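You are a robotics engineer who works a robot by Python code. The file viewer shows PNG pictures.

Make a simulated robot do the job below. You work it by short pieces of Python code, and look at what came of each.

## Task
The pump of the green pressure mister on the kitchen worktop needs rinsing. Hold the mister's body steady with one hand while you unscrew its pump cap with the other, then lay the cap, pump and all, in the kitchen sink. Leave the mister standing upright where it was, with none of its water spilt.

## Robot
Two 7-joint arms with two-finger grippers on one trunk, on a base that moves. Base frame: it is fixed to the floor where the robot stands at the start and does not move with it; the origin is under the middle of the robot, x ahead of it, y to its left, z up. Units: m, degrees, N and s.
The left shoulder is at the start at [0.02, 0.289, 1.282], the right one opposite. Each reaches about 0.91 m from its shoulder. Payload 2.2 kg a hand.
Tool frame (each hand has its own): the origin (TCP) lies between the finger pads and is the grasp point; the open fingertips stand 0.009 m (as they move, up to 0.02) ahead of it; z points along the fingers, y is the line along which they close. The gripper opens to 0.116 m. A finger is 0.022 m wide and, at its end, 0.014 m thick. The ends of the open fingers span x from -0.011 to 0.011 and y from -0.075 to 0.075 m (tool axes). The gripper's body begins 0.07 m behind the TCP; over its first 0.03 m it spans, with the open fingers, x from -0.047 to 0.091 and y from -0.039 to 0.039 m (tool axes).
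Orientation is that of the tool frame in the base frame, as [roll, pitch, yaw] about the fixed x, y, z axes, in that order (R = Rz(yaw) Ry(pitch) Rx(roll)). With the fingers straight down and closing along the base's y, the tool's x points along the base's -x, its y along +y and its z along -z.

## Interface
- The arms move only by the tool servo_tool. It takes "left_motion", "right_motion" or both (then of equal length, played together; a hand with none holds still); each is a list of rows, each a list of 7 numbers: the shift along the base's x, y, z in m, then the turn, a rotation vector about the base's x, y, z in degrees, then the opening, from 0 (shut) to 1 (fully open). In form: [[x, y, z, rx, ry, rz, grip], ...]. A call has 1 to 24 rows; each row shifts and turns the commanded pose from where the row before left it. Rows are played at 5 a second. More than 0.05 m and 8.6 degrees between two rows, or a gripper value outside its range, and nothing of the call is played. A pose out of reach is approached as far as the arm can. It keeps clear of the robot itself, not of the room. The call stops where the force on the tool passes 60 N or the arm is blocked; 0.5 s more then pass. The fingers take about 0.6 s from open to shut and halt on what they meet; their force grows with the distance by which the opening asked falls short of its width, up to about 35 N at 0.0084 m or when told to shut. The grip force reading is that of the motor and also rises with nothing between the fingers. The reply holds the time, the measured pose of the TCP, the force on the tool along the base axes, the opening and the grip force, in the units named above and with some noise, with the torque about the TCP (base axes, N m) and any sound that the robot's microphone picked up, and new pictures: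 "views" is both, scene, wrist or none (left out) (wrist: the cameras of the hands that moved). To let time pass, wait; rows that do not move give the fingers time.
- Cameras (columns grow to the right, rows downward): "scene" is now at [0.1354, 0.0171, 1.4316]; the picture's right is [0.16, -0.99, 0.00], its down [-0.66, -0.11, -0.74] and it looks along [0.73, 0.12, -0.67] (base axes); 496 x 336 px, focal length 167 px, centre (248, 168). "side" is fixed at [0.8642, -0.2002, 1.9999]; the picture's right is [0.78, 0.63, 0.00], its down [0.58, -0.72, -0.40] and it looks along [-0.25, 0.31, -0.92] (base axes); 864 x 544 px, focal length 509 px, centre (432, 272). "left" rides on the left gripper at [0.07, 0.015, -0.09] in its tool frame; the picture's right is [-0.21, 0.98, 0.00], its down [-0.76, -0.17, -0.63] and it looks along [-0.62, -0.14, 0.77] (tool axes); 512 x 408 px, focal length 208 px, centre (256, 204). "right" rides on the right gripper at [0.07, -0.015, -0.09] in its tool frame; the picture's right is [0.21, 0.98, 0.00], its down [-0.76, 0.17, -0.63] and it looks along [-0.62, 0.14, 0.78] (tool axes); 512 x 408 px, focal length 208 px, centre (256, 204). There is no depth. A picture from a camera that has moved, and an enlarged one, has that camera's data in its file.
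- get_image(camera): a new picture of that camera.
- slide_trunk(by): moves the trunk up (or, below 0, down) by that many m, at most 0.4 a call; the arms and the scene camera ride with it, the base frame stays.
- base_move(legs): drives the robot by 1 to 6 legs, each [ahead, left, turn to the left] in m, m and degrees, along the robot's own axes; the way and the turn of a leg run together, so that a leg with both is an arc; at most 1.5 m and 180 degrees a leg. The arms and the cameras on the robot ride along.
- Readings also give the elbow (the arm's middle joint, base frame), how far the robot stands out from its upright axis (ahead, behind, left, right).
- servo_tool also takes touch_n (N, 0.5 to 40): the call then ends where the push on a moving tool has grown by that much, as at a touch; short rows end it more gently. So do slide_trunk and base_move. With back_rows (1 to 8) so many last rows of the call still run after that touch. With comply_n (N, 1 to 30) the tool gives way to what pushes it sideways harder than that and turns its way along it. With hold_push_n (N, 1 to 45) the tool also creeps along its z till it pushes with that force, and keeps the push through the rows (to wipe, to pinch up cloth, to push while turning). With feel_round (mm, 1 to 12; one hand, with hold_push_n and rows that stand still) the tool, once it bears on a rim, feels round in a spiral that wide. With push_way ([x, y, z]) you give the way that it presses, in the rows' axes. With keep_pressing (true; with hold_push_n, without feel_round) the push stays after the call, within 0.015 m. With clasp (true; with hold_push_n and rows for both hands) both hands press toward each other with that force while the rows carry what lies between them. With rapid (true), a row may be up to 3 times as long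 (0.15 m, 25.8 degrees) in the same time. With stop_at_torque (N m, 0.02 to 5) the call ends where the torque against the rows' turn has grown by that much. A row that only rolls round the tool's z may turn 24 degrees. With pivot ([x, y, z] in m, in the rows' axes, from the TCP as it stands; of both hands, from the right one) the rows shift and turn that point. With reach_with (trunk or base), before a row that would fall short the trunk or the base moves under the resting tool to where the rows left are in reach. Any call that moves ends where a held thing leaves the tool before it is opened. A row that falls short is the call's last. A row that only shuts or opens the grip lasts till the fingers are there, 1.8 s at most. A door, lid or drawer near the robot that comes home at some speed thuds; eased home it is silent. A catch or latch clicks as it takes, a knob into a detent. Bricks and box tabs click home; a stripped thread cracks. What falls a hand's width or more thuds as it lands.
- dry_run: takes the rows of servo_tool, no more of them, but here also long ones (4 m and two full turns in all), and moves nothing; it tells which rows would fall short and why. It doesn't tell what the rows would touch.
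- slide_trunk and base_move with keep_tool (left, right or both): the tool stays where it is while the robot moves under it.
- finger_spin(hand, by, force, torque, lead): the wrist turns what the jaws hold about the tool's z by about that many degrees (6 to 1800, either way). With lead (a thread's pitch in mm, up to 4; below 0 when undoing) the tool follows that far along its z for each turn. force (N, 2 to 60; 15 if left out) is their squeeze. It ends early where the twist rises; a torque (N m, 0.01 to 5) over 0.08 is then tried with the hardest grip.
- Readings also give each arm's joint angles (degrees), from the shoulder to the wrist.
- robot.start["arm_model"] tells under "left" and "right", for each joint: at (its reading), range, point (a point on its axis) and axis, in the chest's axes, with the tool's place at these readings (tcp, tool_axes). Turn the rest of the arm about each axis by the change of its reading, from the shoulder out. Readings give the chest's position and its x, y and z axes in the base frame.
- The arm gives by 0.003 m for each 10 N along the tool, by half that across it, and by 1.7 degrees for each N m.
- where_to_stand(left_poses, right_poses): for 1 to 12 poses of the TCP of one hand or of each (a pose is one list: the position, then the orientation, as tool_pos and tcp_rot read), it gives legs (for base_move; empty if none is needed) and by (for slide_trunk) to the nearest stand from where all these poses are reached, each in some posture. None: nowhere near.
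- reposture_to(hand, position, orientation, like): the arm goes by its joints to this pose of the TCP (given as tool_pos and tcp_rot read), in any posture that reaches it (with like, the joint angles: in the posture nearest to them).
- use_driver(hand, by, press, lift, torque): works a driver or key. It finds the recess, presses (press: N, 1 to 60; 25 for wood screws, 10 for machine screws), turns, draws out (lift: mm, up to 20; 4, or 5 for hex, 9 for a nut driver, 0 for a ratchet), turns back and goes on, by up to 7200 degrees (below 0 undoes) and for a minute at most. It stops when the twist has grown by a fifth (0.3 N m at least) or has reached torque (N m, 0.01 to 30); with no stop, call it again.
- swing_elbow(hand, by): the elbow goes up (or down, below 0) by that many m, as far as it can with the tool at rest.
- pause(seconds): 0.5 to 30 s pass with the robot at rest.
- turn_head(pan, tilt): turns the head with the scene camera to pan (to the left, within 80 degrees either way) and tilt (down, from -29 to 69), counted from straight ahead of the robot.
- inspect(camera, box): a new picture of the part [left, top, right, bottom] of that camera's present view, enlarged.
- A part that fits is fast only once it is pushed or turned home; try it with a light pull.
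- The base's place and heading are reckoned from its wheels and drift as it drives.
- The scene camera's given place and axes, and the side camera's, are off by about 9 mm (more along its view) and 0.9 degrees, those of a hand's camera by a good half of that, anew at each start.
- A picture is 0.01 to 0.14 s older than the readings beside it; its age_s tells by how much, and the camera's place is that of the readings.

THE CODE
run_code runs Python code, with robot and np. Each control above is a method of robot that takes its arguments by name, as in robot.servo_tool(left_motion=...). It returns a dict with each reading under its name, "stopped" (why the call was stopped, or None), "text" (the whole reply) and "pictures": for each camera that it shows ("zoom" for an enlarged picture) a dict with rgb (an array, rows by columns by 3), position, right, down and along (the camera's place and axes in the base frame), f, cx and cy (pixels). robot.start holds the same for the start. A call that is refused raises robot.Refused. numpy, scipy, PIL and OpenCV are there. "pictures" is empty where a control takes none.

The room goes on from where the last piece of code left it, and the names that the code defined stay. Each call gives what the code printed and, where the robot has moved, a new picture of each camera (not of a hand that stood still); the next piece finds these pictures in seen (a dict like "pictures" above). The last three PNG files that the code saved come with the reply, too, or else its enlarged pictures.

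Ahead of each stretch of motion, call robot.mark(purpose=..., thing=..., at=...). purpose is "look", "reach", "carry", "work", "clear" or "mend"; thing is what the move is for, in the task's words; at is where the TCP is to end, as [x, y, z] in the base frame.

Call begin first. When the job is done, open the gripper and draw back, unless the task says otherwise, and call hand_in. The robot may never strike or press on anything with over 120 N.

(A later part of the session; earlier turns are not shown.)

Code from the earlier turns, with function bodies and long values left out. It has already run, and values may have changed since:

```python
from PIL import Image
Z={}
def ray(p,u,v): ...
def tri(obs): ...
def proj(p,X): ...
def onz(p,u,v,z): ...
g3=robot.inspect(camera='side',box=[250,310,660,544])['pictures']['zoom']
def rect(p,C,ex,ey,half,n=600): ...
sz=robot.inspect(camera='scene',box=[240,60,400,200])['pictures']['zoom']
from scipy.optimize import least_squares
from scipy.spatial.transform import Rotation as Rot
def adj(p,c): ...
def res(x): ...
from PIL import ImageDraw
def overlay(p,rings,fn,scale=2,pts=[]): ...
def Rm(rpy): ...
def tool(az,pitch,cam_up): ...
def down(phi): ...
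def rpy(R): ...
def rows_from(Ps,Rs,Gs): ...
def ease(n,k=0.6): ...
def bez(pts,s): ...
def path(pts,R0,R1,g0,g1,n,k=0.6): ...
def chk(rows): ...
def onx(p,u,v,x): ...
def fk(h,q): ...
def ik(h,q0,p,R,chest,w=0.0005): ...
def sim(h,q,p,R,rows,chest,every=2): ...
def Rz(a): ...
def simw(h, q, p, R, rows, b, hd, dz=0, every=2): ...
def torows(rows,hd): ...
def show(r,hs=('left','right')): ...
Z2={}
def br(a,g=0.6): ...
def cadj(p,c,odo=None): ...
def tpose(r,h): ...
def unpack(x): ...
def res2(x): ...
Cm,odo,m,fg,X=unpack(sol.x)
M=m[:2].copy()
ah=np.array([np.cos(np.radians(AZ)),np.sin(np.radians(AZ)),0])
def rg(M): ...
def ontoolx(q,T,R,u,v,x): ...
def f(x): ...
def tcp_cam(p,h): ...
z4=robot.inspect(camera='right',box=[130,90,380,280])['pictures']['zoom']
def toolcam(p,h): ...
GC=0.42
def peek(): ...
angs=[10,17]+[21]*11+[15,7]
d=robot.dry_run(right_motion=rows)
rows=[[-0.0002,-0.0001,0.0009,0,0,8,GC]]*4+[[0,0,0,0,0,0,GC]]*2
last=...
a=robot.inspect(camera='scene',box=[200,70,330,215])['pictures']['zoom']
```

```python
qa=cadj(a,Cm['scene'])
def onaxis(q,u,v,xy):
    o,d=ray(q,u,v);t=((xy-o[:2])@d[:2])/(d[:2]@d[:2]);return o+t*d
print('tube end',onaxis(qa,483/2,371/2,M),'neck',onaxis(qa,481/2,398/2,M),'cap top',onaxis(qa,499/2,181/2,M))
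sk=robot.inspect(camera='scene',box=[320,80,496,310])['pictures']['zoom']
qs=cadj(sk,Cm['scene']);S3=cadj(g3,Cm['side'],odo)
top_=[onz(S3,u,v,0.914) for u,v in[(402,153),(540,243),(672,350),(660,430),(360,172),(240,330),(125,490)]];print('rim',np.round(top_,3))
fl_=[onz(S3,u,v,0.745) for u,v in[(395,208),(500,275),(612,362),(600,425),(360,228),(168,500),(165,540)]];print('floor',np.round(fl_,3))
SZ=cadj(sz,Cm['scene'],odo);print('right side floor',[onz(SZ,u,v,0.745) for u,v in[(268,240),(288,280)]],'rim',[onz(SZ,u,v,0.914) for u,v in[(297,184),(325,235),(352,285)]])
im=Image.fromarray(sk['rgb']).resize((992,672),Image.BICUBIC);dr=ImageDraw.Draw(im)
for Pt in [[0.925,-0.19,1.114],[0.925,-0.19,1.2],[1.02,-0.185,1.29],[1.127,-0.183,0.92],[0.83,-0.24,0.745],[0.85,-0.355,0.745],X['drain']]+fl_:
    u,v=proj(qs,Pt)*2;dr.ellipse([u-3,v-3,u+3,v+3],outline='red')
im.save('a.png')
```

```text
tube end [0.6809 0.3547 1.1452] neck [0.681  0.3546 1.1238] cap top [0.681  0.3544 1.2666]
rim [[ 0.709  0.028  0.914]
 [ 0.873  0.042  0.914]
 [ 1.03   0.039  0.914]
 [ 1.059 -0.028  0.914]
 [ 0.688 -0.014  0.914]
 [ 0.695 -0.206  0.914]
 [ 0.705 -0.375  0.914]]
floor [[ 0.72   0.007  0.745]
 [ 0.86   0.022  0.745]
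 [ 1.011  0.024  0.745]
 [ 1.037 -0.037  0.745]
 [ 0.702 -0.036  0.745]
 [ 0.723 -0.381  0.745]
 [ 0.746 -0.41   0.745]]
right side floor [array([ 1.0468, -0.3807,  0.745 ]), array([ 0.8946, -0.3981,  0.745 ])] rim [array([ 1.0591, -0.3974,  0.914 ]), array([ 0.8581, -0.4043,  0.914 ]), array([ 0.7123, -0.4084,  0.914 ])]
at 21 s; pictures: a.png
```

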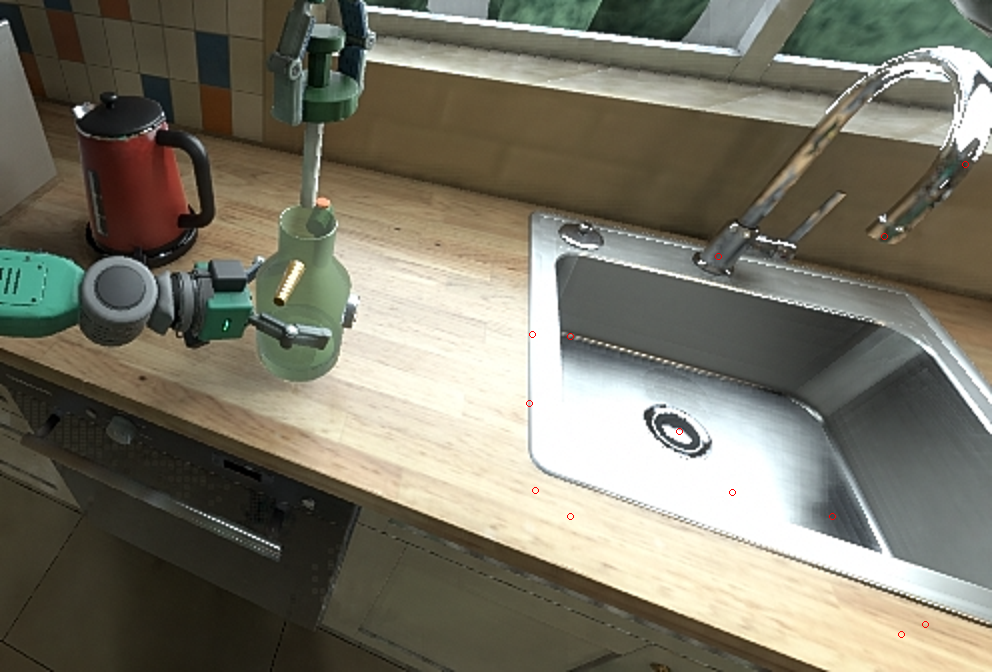

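```python
AZS=-82
hx=np.array([np.cos(np.radians(AZS)),np.sin(np.radians(AZS)),0]);tax=np.cross([0,0,-1.],hx)
def Rsink(phi,th): return Rot.from_rotvec(tax*np.radians(th)).as_matrix()@down(phi)
Tc,Rc=tpose(last,'right')
hover=np.array([0.805,-0.243,0.93]);n=24
s=ease(n,0.55);sr=ease(n,0.25)
Ps=[bez([Tc,[0.685,0.17,1.30],[0.75,-0.21,1.2],hover],t) for t in s]
sm=lambda t:t*t*(3-2*t)
Rs=[Rsink(69.2+(AZS-69.2)*t,60*sm(np.clip((t-0.1)/0.9,0,1))) for t in sr];Rs[0]=Rc
Rr=rows_from(Ps,Rs,[GC]*(n+1))
Tlc,Rlc=tpose(last,'left')
L=[[0,0,0,0,0,0,g] for g in(0.9,1,1,1)]+path([Tlc,Tlc-0.09*ah,Tlc-0.13*ah+[0,0,0.02]],Rlc,Rlc,1,1,10,0.9)
L+=[[0,0,0,0,0,0,1]]*(n-len(L))
print(chk(Rr),chk(L),np.allclose(Rsink(AZS,65),tool(AZS,25,True)))
KP=np.array([[0,0,.126],[0,.055,-.025],[0,-.055,-.025],[.1,-.015,-.1],[-.047,0,-.08],[0,0,-.208]])
for i in range(0,n+1,2):
    K=Ps[i]+KP@Rs[i].T;print(i,np.round(Ps[i],3),'tip',np.round(K[0],3),'wrist',np.round(K[5],3),'max x',round(K[:,0].max(),3))
d=robot.dry_run(left_motion=L,right_motion=Rr);print(d['text'])
fin=np.array([0.829,-0.252,0.80])
d2=robot.dry_run(right_motion=[list(np.r_[np.sum(np.array(Rr)[i:i+2,:3],0),Rot.from_matrix(Rs[i+2]@Rs[i].T).as_rotvec(degrees=True),GC]) for i in range(0,24,2)]+path([hover,fin],Rs[-1],Rsink(AZS,65),GC,GC,5));print(d2['text'])
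```

```text
(24, np.float64(0.0432), np.float64(8.48)) (24, np.float64(0.02), np.float64(0.0)) True
0 [0.681 0.354 1.269] tip [0.68  0.353 1.143] wrist [0.682 0.354 1.477] max x 0.732
2 [0.682 0.326 1.273] tip [0.682 0.326 1.147] wrist [0.682 0.326 1.481] max x 0.729
4 [0.684 0.283 1.275] tip [0.685 0.282 1.149] wrist [0.684 0.284 1.483] max x 0.741
6 [0.69  0.225 1.272] tip [0.691 0.218 1.146] wrist [0.688 0.237 1.479] max x 0.762
8 [0.698 0.156 1.262] tip [0.701 0.137 1.137] wrist [0.694 0.186 1.467] max x 0.784
10 [0.71  0.078 1.242] tip [0.715 0.043 1.121] wrist [0.702 0.135 1.442] max x 0.803
12 [ 0.724 -0.001  1.212] tip [ 0.731 -0.054  1.098] wrist [0.712 0.086 1.401] max x 0.819
14 [ 0.74  -0.075  1.173] tip [ 0.749 -0.146  1.068] wrist [0.723 0.041 1.344] max x 0.83
16 [ 0.756 -0.139  1.124] tip [ 0.768 -0.224  1.032] wrist [0.736 0.002 1.276] max x 0.835
18 [ 0.772 -0.187  1.071] tip [ 0.785 -0.283  0.991] wrist [ 0.749 -0.028  1.203] max x 0.835
20 [ 0.786 -0.218  1.017] tip [ 0.8   -0.322  0.946] wrist [ 0.762 -0.048  1.134] max x 0.832
22 [ 0.797 -0.236  0.968] tip [ 0.812 -0.343  0.903] wrist [ 0.772 -0.059  1.075] max x 0.847
24 [ 0.805 -0.243  0.93 ] tip [ 0.82  -0.351  0.867] wrist [ 0.78  -0.065  1.034] max x 0.856
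every row is in reach
every row is in reach
at 21 s; pictures: scene, side
```

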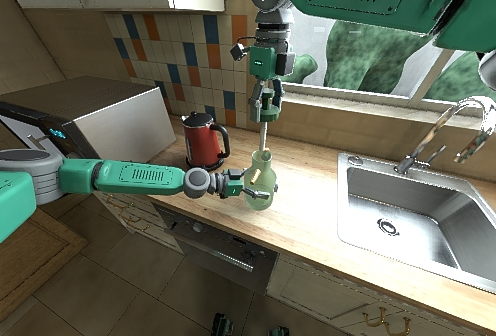

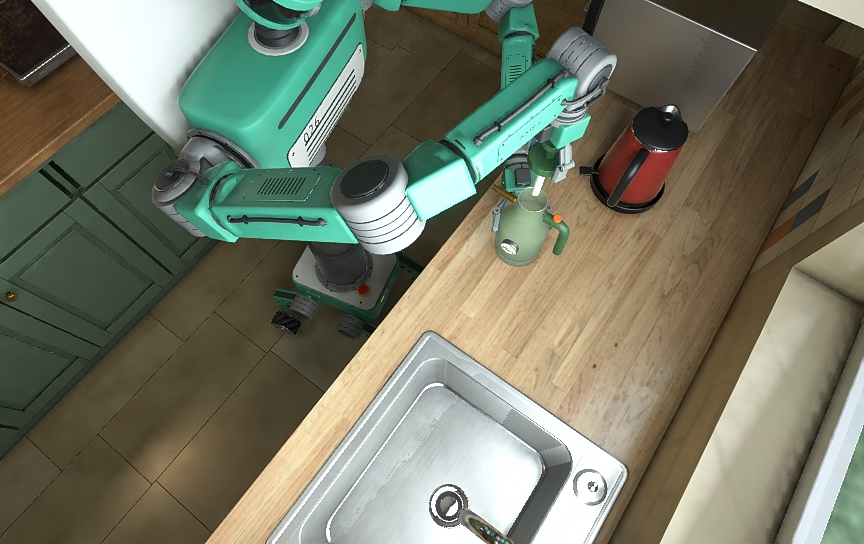

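```python
robot.mark(purpose='carry',thing='pump cap with its pump, to the kitchen sink (left hand lets go of the mister)',at=[0.829,-0.252,0.805])
last=robot.servo_tool(left_motion=L,right_motion=Rr);show(last);print(last['chest position'],[l for l in last['text'].split('\n') if 'sound' in l])
```

```text
stopped: None clock 27.0
left tool_pos=[0.5926, 0.4552, 1.0302] tcp_rot=[179.6, 74.1, 131.6] force=[0.2, 0.1, -0.5] wrist_torque=[0.0, 0.01, 0.03] finger_gap=0.1142 gripper_force=0.0 joint angles=[60.3, 61.3, 91.6, 118.0, -44.6, -4.0, -71.3] elbow=[0.2022, 0.8042, 1.1883]
right tool_pos=[0.805, -0.2445, 0.929] tcp_rot=[-179.9, -60.3, -81.8] force=[0.8, 0.2, 0.1] wrist_torque=[0.01, -0.01, 0.01] finger_gap=0.0642 gripper_force=34.5 joint angles=[97.7, 36.9, 30.0, 84.4, -111.8, -87.1, -25.9] elbow=[0.6202, -0.2084, 1.2987]
[0.1806, 0.1816, 1.2842] []
at 27 s; pictures: scene, right, left, side
```

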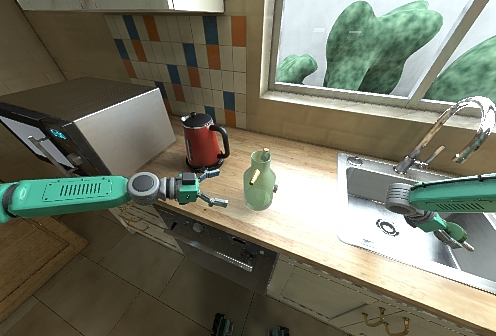

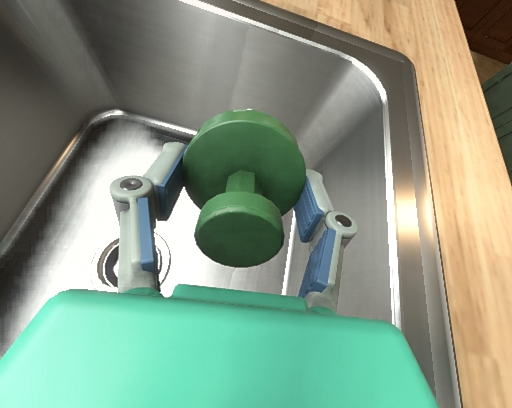

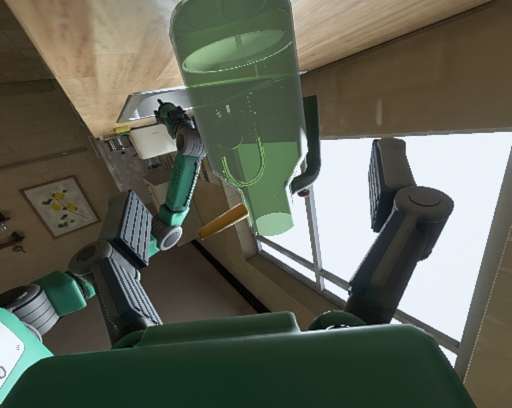

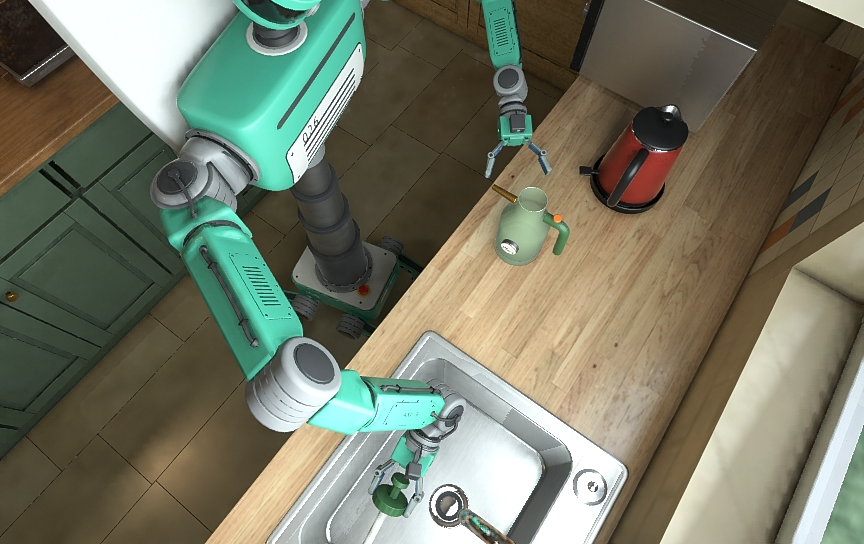

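```python
Tc,Rc=tpose(last,'right');CH=np.array(last['chest position']);CA=np.array(last['chest axes']).T
q0=np.array(last['right_joint angles']);t,Rq,pts_=fk('right',q0);print(CA@t+CH,Tc,CA@pts_[3]+CH)
rimN=np.array([[0.688,-0.014,0.916],[0.705,-0.375,0.916]]);rimL=np.array([[0.709,0.028,0.916],[1.03,0.042,0.916]])
def segd(a,b,c,d):
    A=a+np.linspace(0,1,60)[:,None]*(b-a);B=c+np.linspace(-.2,1.2,120)[:,None]*(d-c)
    return np.linalg.norm(A[:,None]-B[None],axis=2).min()
for th,fin in[(65,[0.829,-0.252,0.80]),(68,[0.829,-0.245,0.795]),(70,[0.829,-0.245,0.79])]:
    q=q0.copy()
    for t in np.linspace(0,1,6)[1:]:
        p=Tc+t*(np.array(fin)-Tc);R=Rsink(AZS,60+t*(th-60))
        q,e=ik('right',q,CA.T@(p-CH),CA.T@R,np.zeros(3))
    W=fk('right',q)[2]@CA.T+CH
    print(th,np.round(q),round(e,4),'elbow',W[3],'wrist',W[5],'forearm axis to near rim',round(segd(W[3],W[5],*rimN),3),'left rim',round(segd(W[3],W[5],*rimL),3),'reach',np.linalg.norm(W[5]-W[1]))
qr=cadj(seen['right'],Cm['right'])
print('right rim',[onz(qr,u,v,0.914) for u,v in[(190,2),(270,30),(345,55)]],'near rim',[onz(qr,u,v,0.914) for u,v in[(386,110),(395,300)]])
print('floor corner/edge',[onz(qr,u,v,0.745) for u,v in[(112,112),(165,127),(287,275)]],'drain',tri([(qr,133,262),(S3,419,464)]))
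b_=robot.inspect(camera='side',box=[280,330,560,544])['pictures']['zoom']
```

```text
[ 0.8014 -0.2463  0.9304] [ 0.805  -0.2445  0.929 ] [ 0.6207 -0.21    1.2977]
65 [  73.   24.   33.   50. -110.  -79.  -31.] 0.0001 elbow [ 0.6148 -0.137   1.1587] wrist [ 0.8028 -0.0657  0.8878] forearm axis to near rim 0.075 left rim 0.102 reach 0.6614668443423375
68 [  70.   22.   32.   45. -110.  -81.  -32.] 0.0002 elbow [ 0.6095 -0.1217  1.1415] wrist [ 0.8022 -0.0544  0.8728] forearm axis to near rim 0.065 left rim 0.094 reach 0.6706437379075331
70 [  68.   20.   32.   41. -110.  -82.  -33.] 0.0002 elbow [ 0.6036 -0.1131  1.1272] wrist [ 0.8018 -0.0518  0.861 ] forearm axis to near rim 0.056 left rim 0.093 reach 0.6777971594916218
right rim [array([ 0.9031, -0.4142,  0.914 ]), array([ 0.8281, -0.4188,  0.914 ]), array([ 0.7518, -0.4254,  0.914 ])] near rim [array([ 0.7067, -0.3713,  0.914 ]), array([ 0.6998, -0.213 ,  0.914 ])]
floor corner/edge [array([ 1.0355, -0.3915,  0.745 ]), array([ 0.9544, -0.3963,  0.745 ]), array([ 0.7141, -0.2293,  0.745 ])] drain (array([ 0.9074, -0.1914,  0.7505]), [0.002, 0.002])
at 27 s; pictures: 075_zoom.png
```

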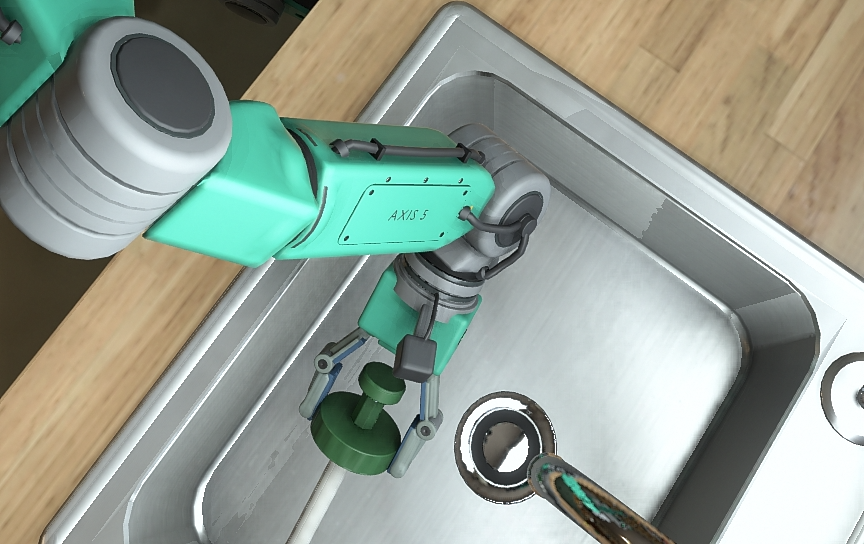

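```python
near=np.array([0.829,-0.251,0.826])
rows=path([Tc,[0.826,-0.25,0.885],near],Rc,Rsink(AZS,66),GC,GC,7,0.7)
rows2=[[0,0,-0.005,0,0,0,GC]]*8
d=robot.dry_run(right_motion=rows+rows2);print(d['text'])
if d['text'].strip().startswith('every row is in reach'):
    last=robot.servo_tool(right_motion=rows);show(last,['right'])
    E=np.array(last['right_elbow']);T_,R_=tpose(last,'right');cl=segd(E-[0,0,.025],T_-0.208*R_[:,2]-[0,0,.035],*rimN);print('clearance at the end',cl)
    if last['stopped'] is None and cl>0.058:
        last=robot.servo_tool(right_motion=rows2,touch_n=3);show(last,['right']);print([l for l in last['text'].split('\n') if 'sound' in l])
b_=robot.inspect(camera='side',box=[280,330,560,544])['pictures']['zoom']
```

```text
every row is in reach
stopped: None clock 28.8
right tool_pos=[0.8286, -0.2492, 0.8252] tcp_rot=[-179.3, -66.1, -83.1] force=[-0.1, -0.2, -1.2] wrist_torque=[-0.05, 0.0, 0.01] finger_gap=0.0642 gripper_force=34.7 joint angles=[77.2, 25.6, 30.6, 56.1, -109.6, -81.2, -28.8] elbow=[0.6204, -0.1448, 1.1899]
clearance at the end 0.0725817124673176
stopped: stopped in row 8 (right hand): the force on the tool changed by as much as was asked; the commanded pose now lies on the row's line, as far along as the tool got clock 31.0
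right tool_pos=[0.8294, -0.249, 0.7921] tcp_rot=[-179.1, -66.0, -83.2] force=[-0.1, 0.5, -0.4] wrist_torque=[0.01, -0.01, 0.04] finger_gap=0.0642 gripper_force=34.6 joint angles=[71.8, 23.2, 31.4, 48.3, -108.8, -78.9, -30.6] elbow=[0.6103, -0.1286, 1.1526]
[]
at 31 s; pictures: scene, right, side, 079_zoom.png
```

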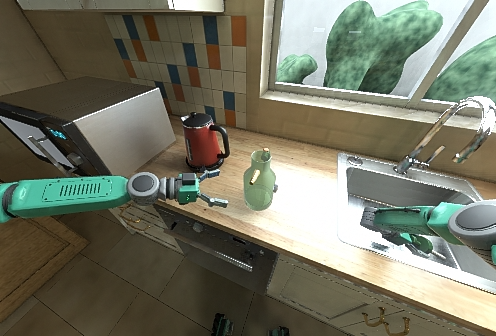

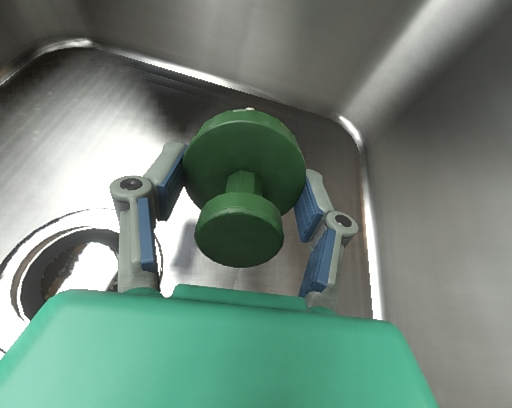

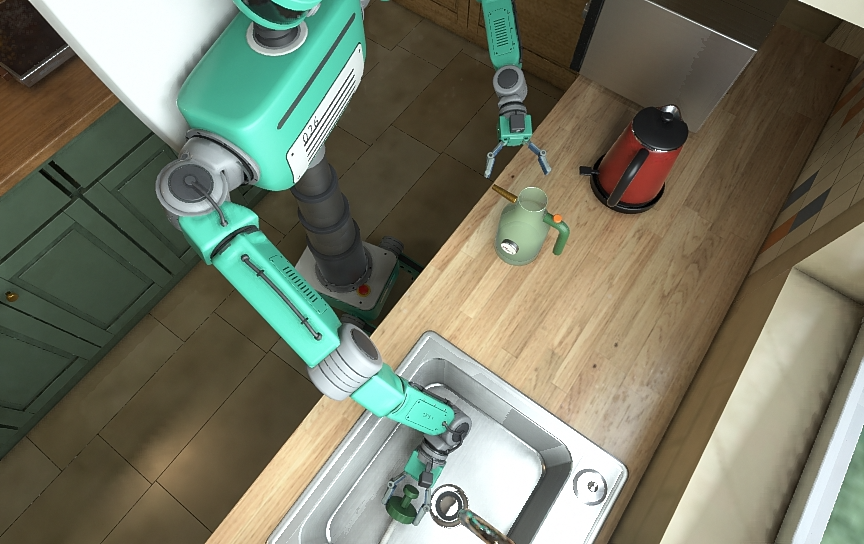

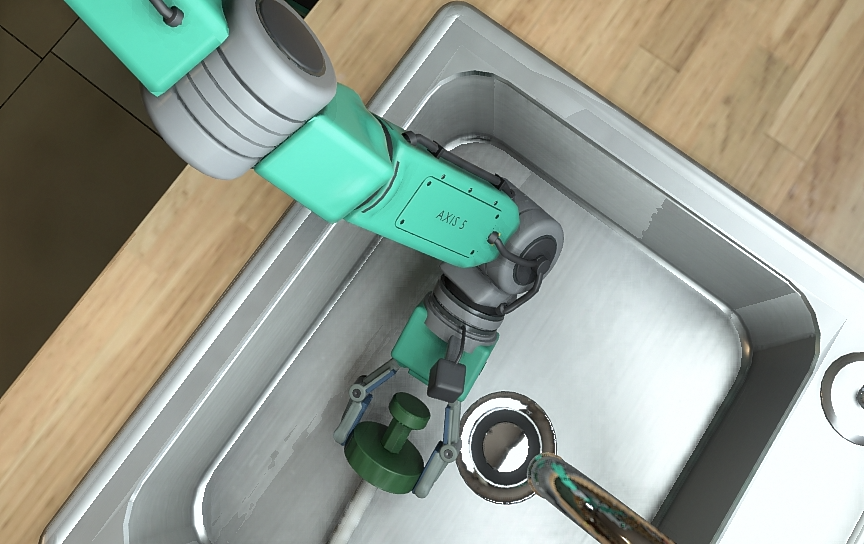

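```python
qn=cadj(seen['right'],Cm['right'])
print('far-right corner',tri([(qr,112,112),(qn,78,42)]))
# drain ring: fit its height from the side camera and both hand views
ringS=[(419,417),(461,462),(420,510),(377,465),(448,430),(390,432),(390,497)]
ringN=[(100,208),(50,221),(15,252),(162,262),(160,245)]
ringH=[(171,258),(165,238),(163,277),(92,270),(100,248)]
def f(x): return [np.linalg.norm(onz(q_,u,v,x[2])[:2]-x[:2])-x[3] for q_,L_ in[(S3,ringS),(qn,ringN),(qr,ringH)] for u,v in L_]
s=least_squares(f,[0.907,-0.19,0.745,0.05]);print(s.x,np.round(s.fun*1e3,1))
a=robot.inspect(camera='scene',box=[380,205,470,285])['pictures']['zoom']
Image.fromarray(br(a['rgb'],.8)).resize((992,672),Image.BICUBIC).save('a.png')
a2=robot.inspect(camera='left',box=[100,80,230,190])['pictures']['zoom']
z5=robot.inspect(camera='right',box=[130,90,380,280])['pictures']['zoom']
Image.fromarray(np.hstack([z4['rgb'],z5['rgb']])).save('b.png')
```

```text
far-right corner (array([ 1.0375, -0.3938,  0.742 ]), [0.0004, 0.0004])
[ 0.908  -0.1897  0.7451  0.0444] [ 2.3  0.3 -1.2  0.3  1.8 -0.1 -0.6  1.1  0.6 -2.4 -0.5  0.4 -0.   3.2
 -5.  -1.   0.8]
at 31 s; pictures: a.png, b.png
```

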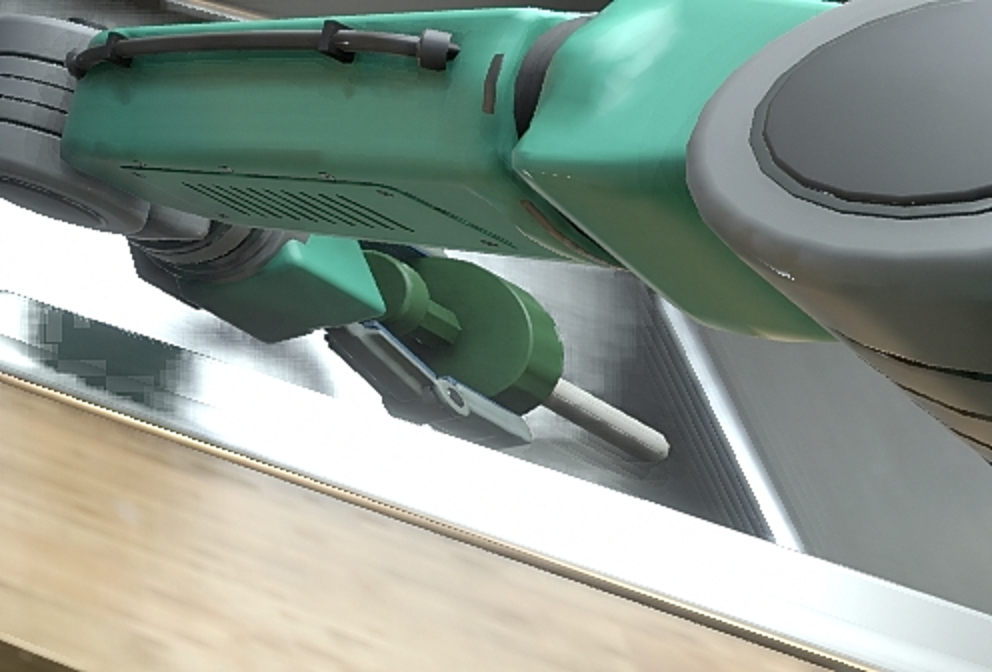

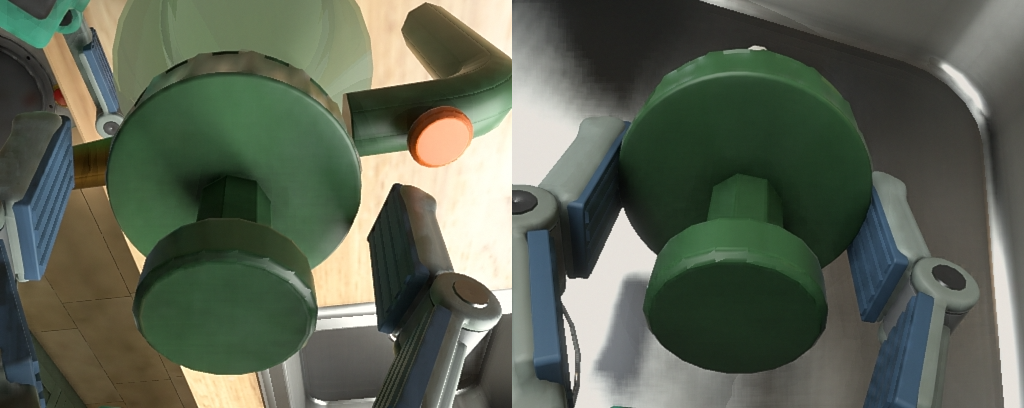

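```python
Tc,Rc=tpose(last,'right')
end=np.array([0.74,-0.22,1.06])
op=[[0,0,0,0,0,0,g] for g in(0.53,0.57,0.61,0.68,0.78,0.85,0.85)]
up=path([Tc,Tc+[0,0.005,0.14],end+[0.06,-0.01,-0.04],end],Rc,Rsink(AZS,52),0.85,1,12,0.8)
print(chk(up));d=robot.dry_run(right_motion=op+up);print(d['text'])
if d['text'].strip().startswith('every row is in reach'):
    robot.mark(purpose='clear',thing='pump cap lying in the kitchen sink',at=[float(v) for v in end])
    last=robot.servo_tool(right_motion=op+up);show(last);print([l for l in last['text'].split('\n') if 'sound' in l or 'thud' in l])
    a=robot.inspect(camera='side',box=[280,330,560,544])['pictures']['zoom']
    b_=robot.inspect(camera='side',box=[470,160,600,280])['pictures']['zoom']
    c_=robot.inspect(camera='scene',box=[225,135,295,215])['pictures']['zoom']
```

```text
(12, np.float64(0.0358), np.float64(1.62))
every row is in reach
stopped: None clock 37.1
left tool_pos=[0.5929, 0.453, 1.0305] tcp_rot=[179.6, 74.1, 131.6] force=[0.5, 0.6, -0.2] wrist_torque=[-0.05, 0.0, 0.0] finger_gap=0.1142 gripper_force=0.0 joint angles=[60.4, 61.3, 91.5, 118.1, -44.7, -4.0, -71.3] elbow=[0.2025, 0.8039, 1.1878]
right tool_pos=[0.7399, -0.2212, 1.0599] tcp_rot=[179.4, -51.9, -81.3] force=[0.1, -0.6, -0.4] wrist_torque=[0.01, -0.01, -0.02] finger_gap=0.1144 gripper_force=0.0 joint angles=[122.9, 47.7, 28.5, 110.5, -106.0, -95.7, -26.9] elbow=[0.5653, -0.2822, 1.402]
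[]
at 37 s; pictures: scene, right, side, 086_zoom.png, 087_zoom.png, 088_zoom.png
```

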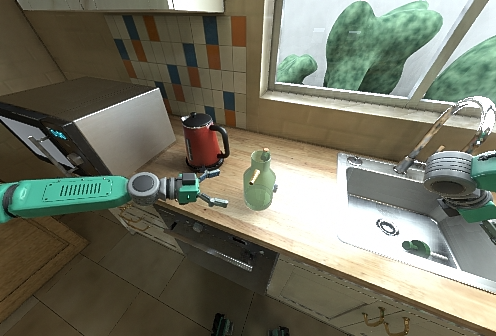

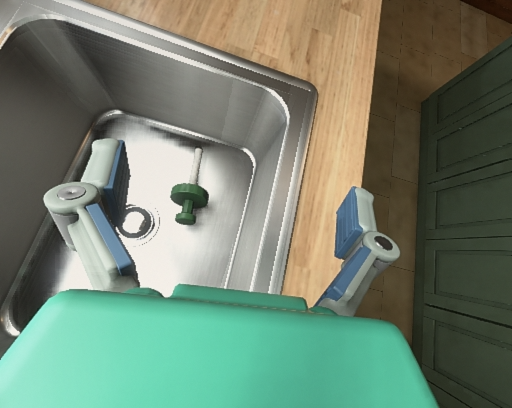

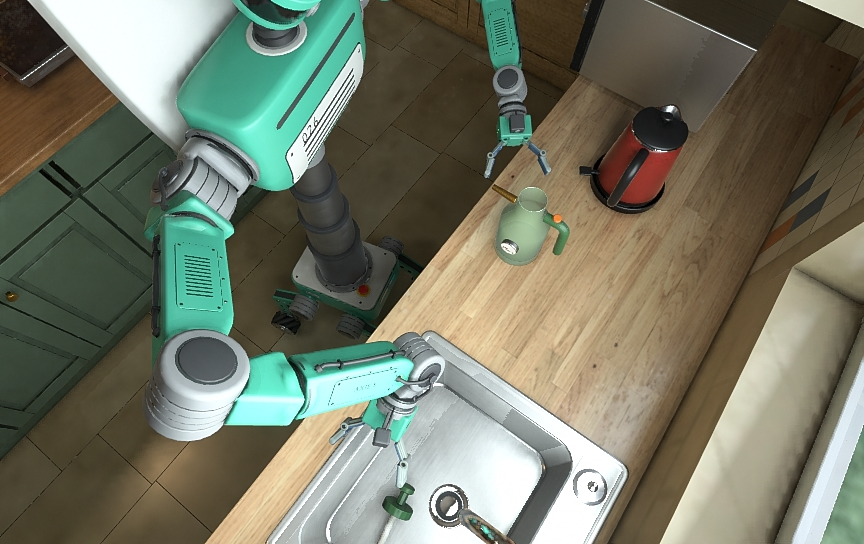

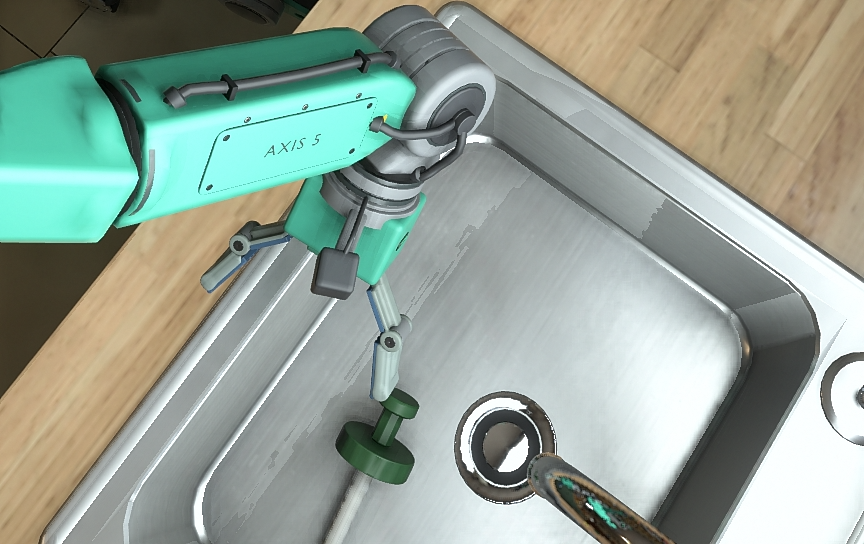

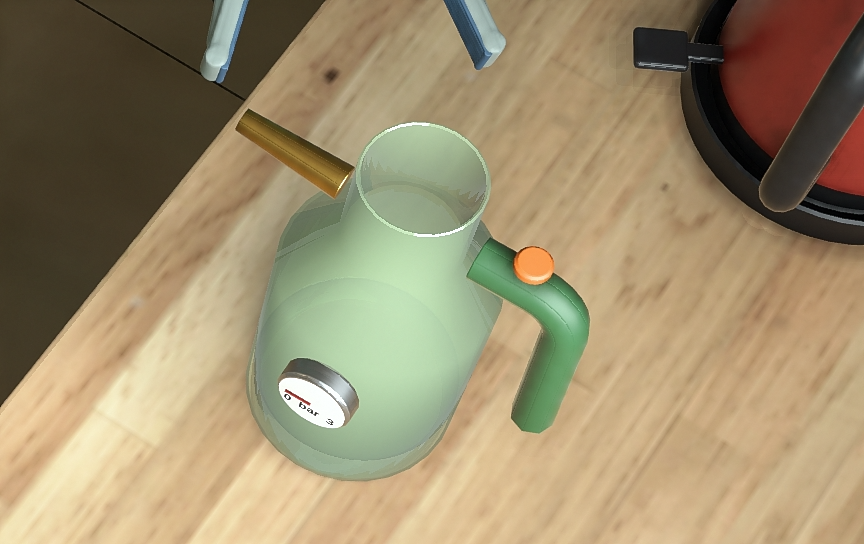

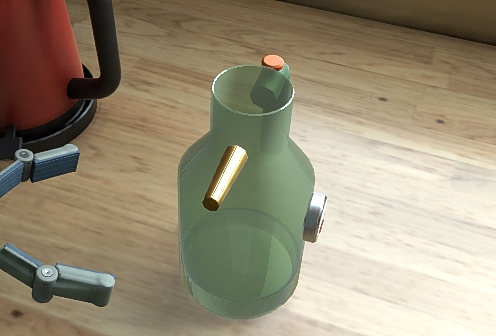

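```python
import time
time.sleep(1.5)
a2=robot.inspect(camera='side',box=[280,330,560,544])['pictures']['zoom']
def green(p):
    im=p['rgb'].astype(int)[380:,300:450];k=(im[...,1]>im[...,0]+15)&(im[...,1]>im[...,2]+15);return np.argwhere(k).mean(0),k.sum()
print(green(a),green(a2))
qb=cadj(b_,Cm['side'],odo)
nz=onz(qb,241,120,X['nozzle'][2]);og=onz(qb,534,263,X['orange'][2])
q0_=cadj(Z['side'],Cm['side'],odo);nz0=onz(q0_,243,112,X['nozzle'][2]);og0=onz(q0_,530,262,X['orange'][2])
print('shift',(nz-nz0)*.4+(og-og0)*.6,'turn',np.degrees(np.arctan2(*(og-nz)[1::-1])-np.arctan2(*(og0-nz0)[1::-1])))
Image.fromarray(np.hstack([Z2['scene']['rgb'],c_['rgb']])).save('a.png')
```

```text
(array([65.3249, 80.9959]), np.int64(2933)) (array([65.3202, 81.0214]), np.int64(2948))
shift [ 0.0017 -0.0012  0.    ] turn 1.8432775995056387
at 37 s; pictures: a.png
```

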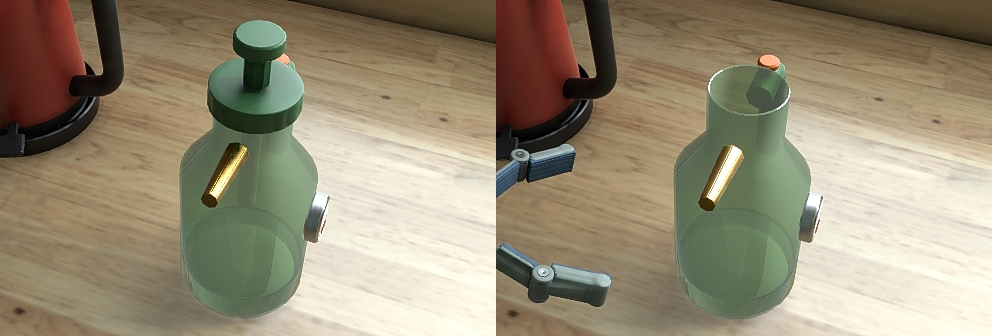

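Request:
hand_in()

```text
Handed in.
```

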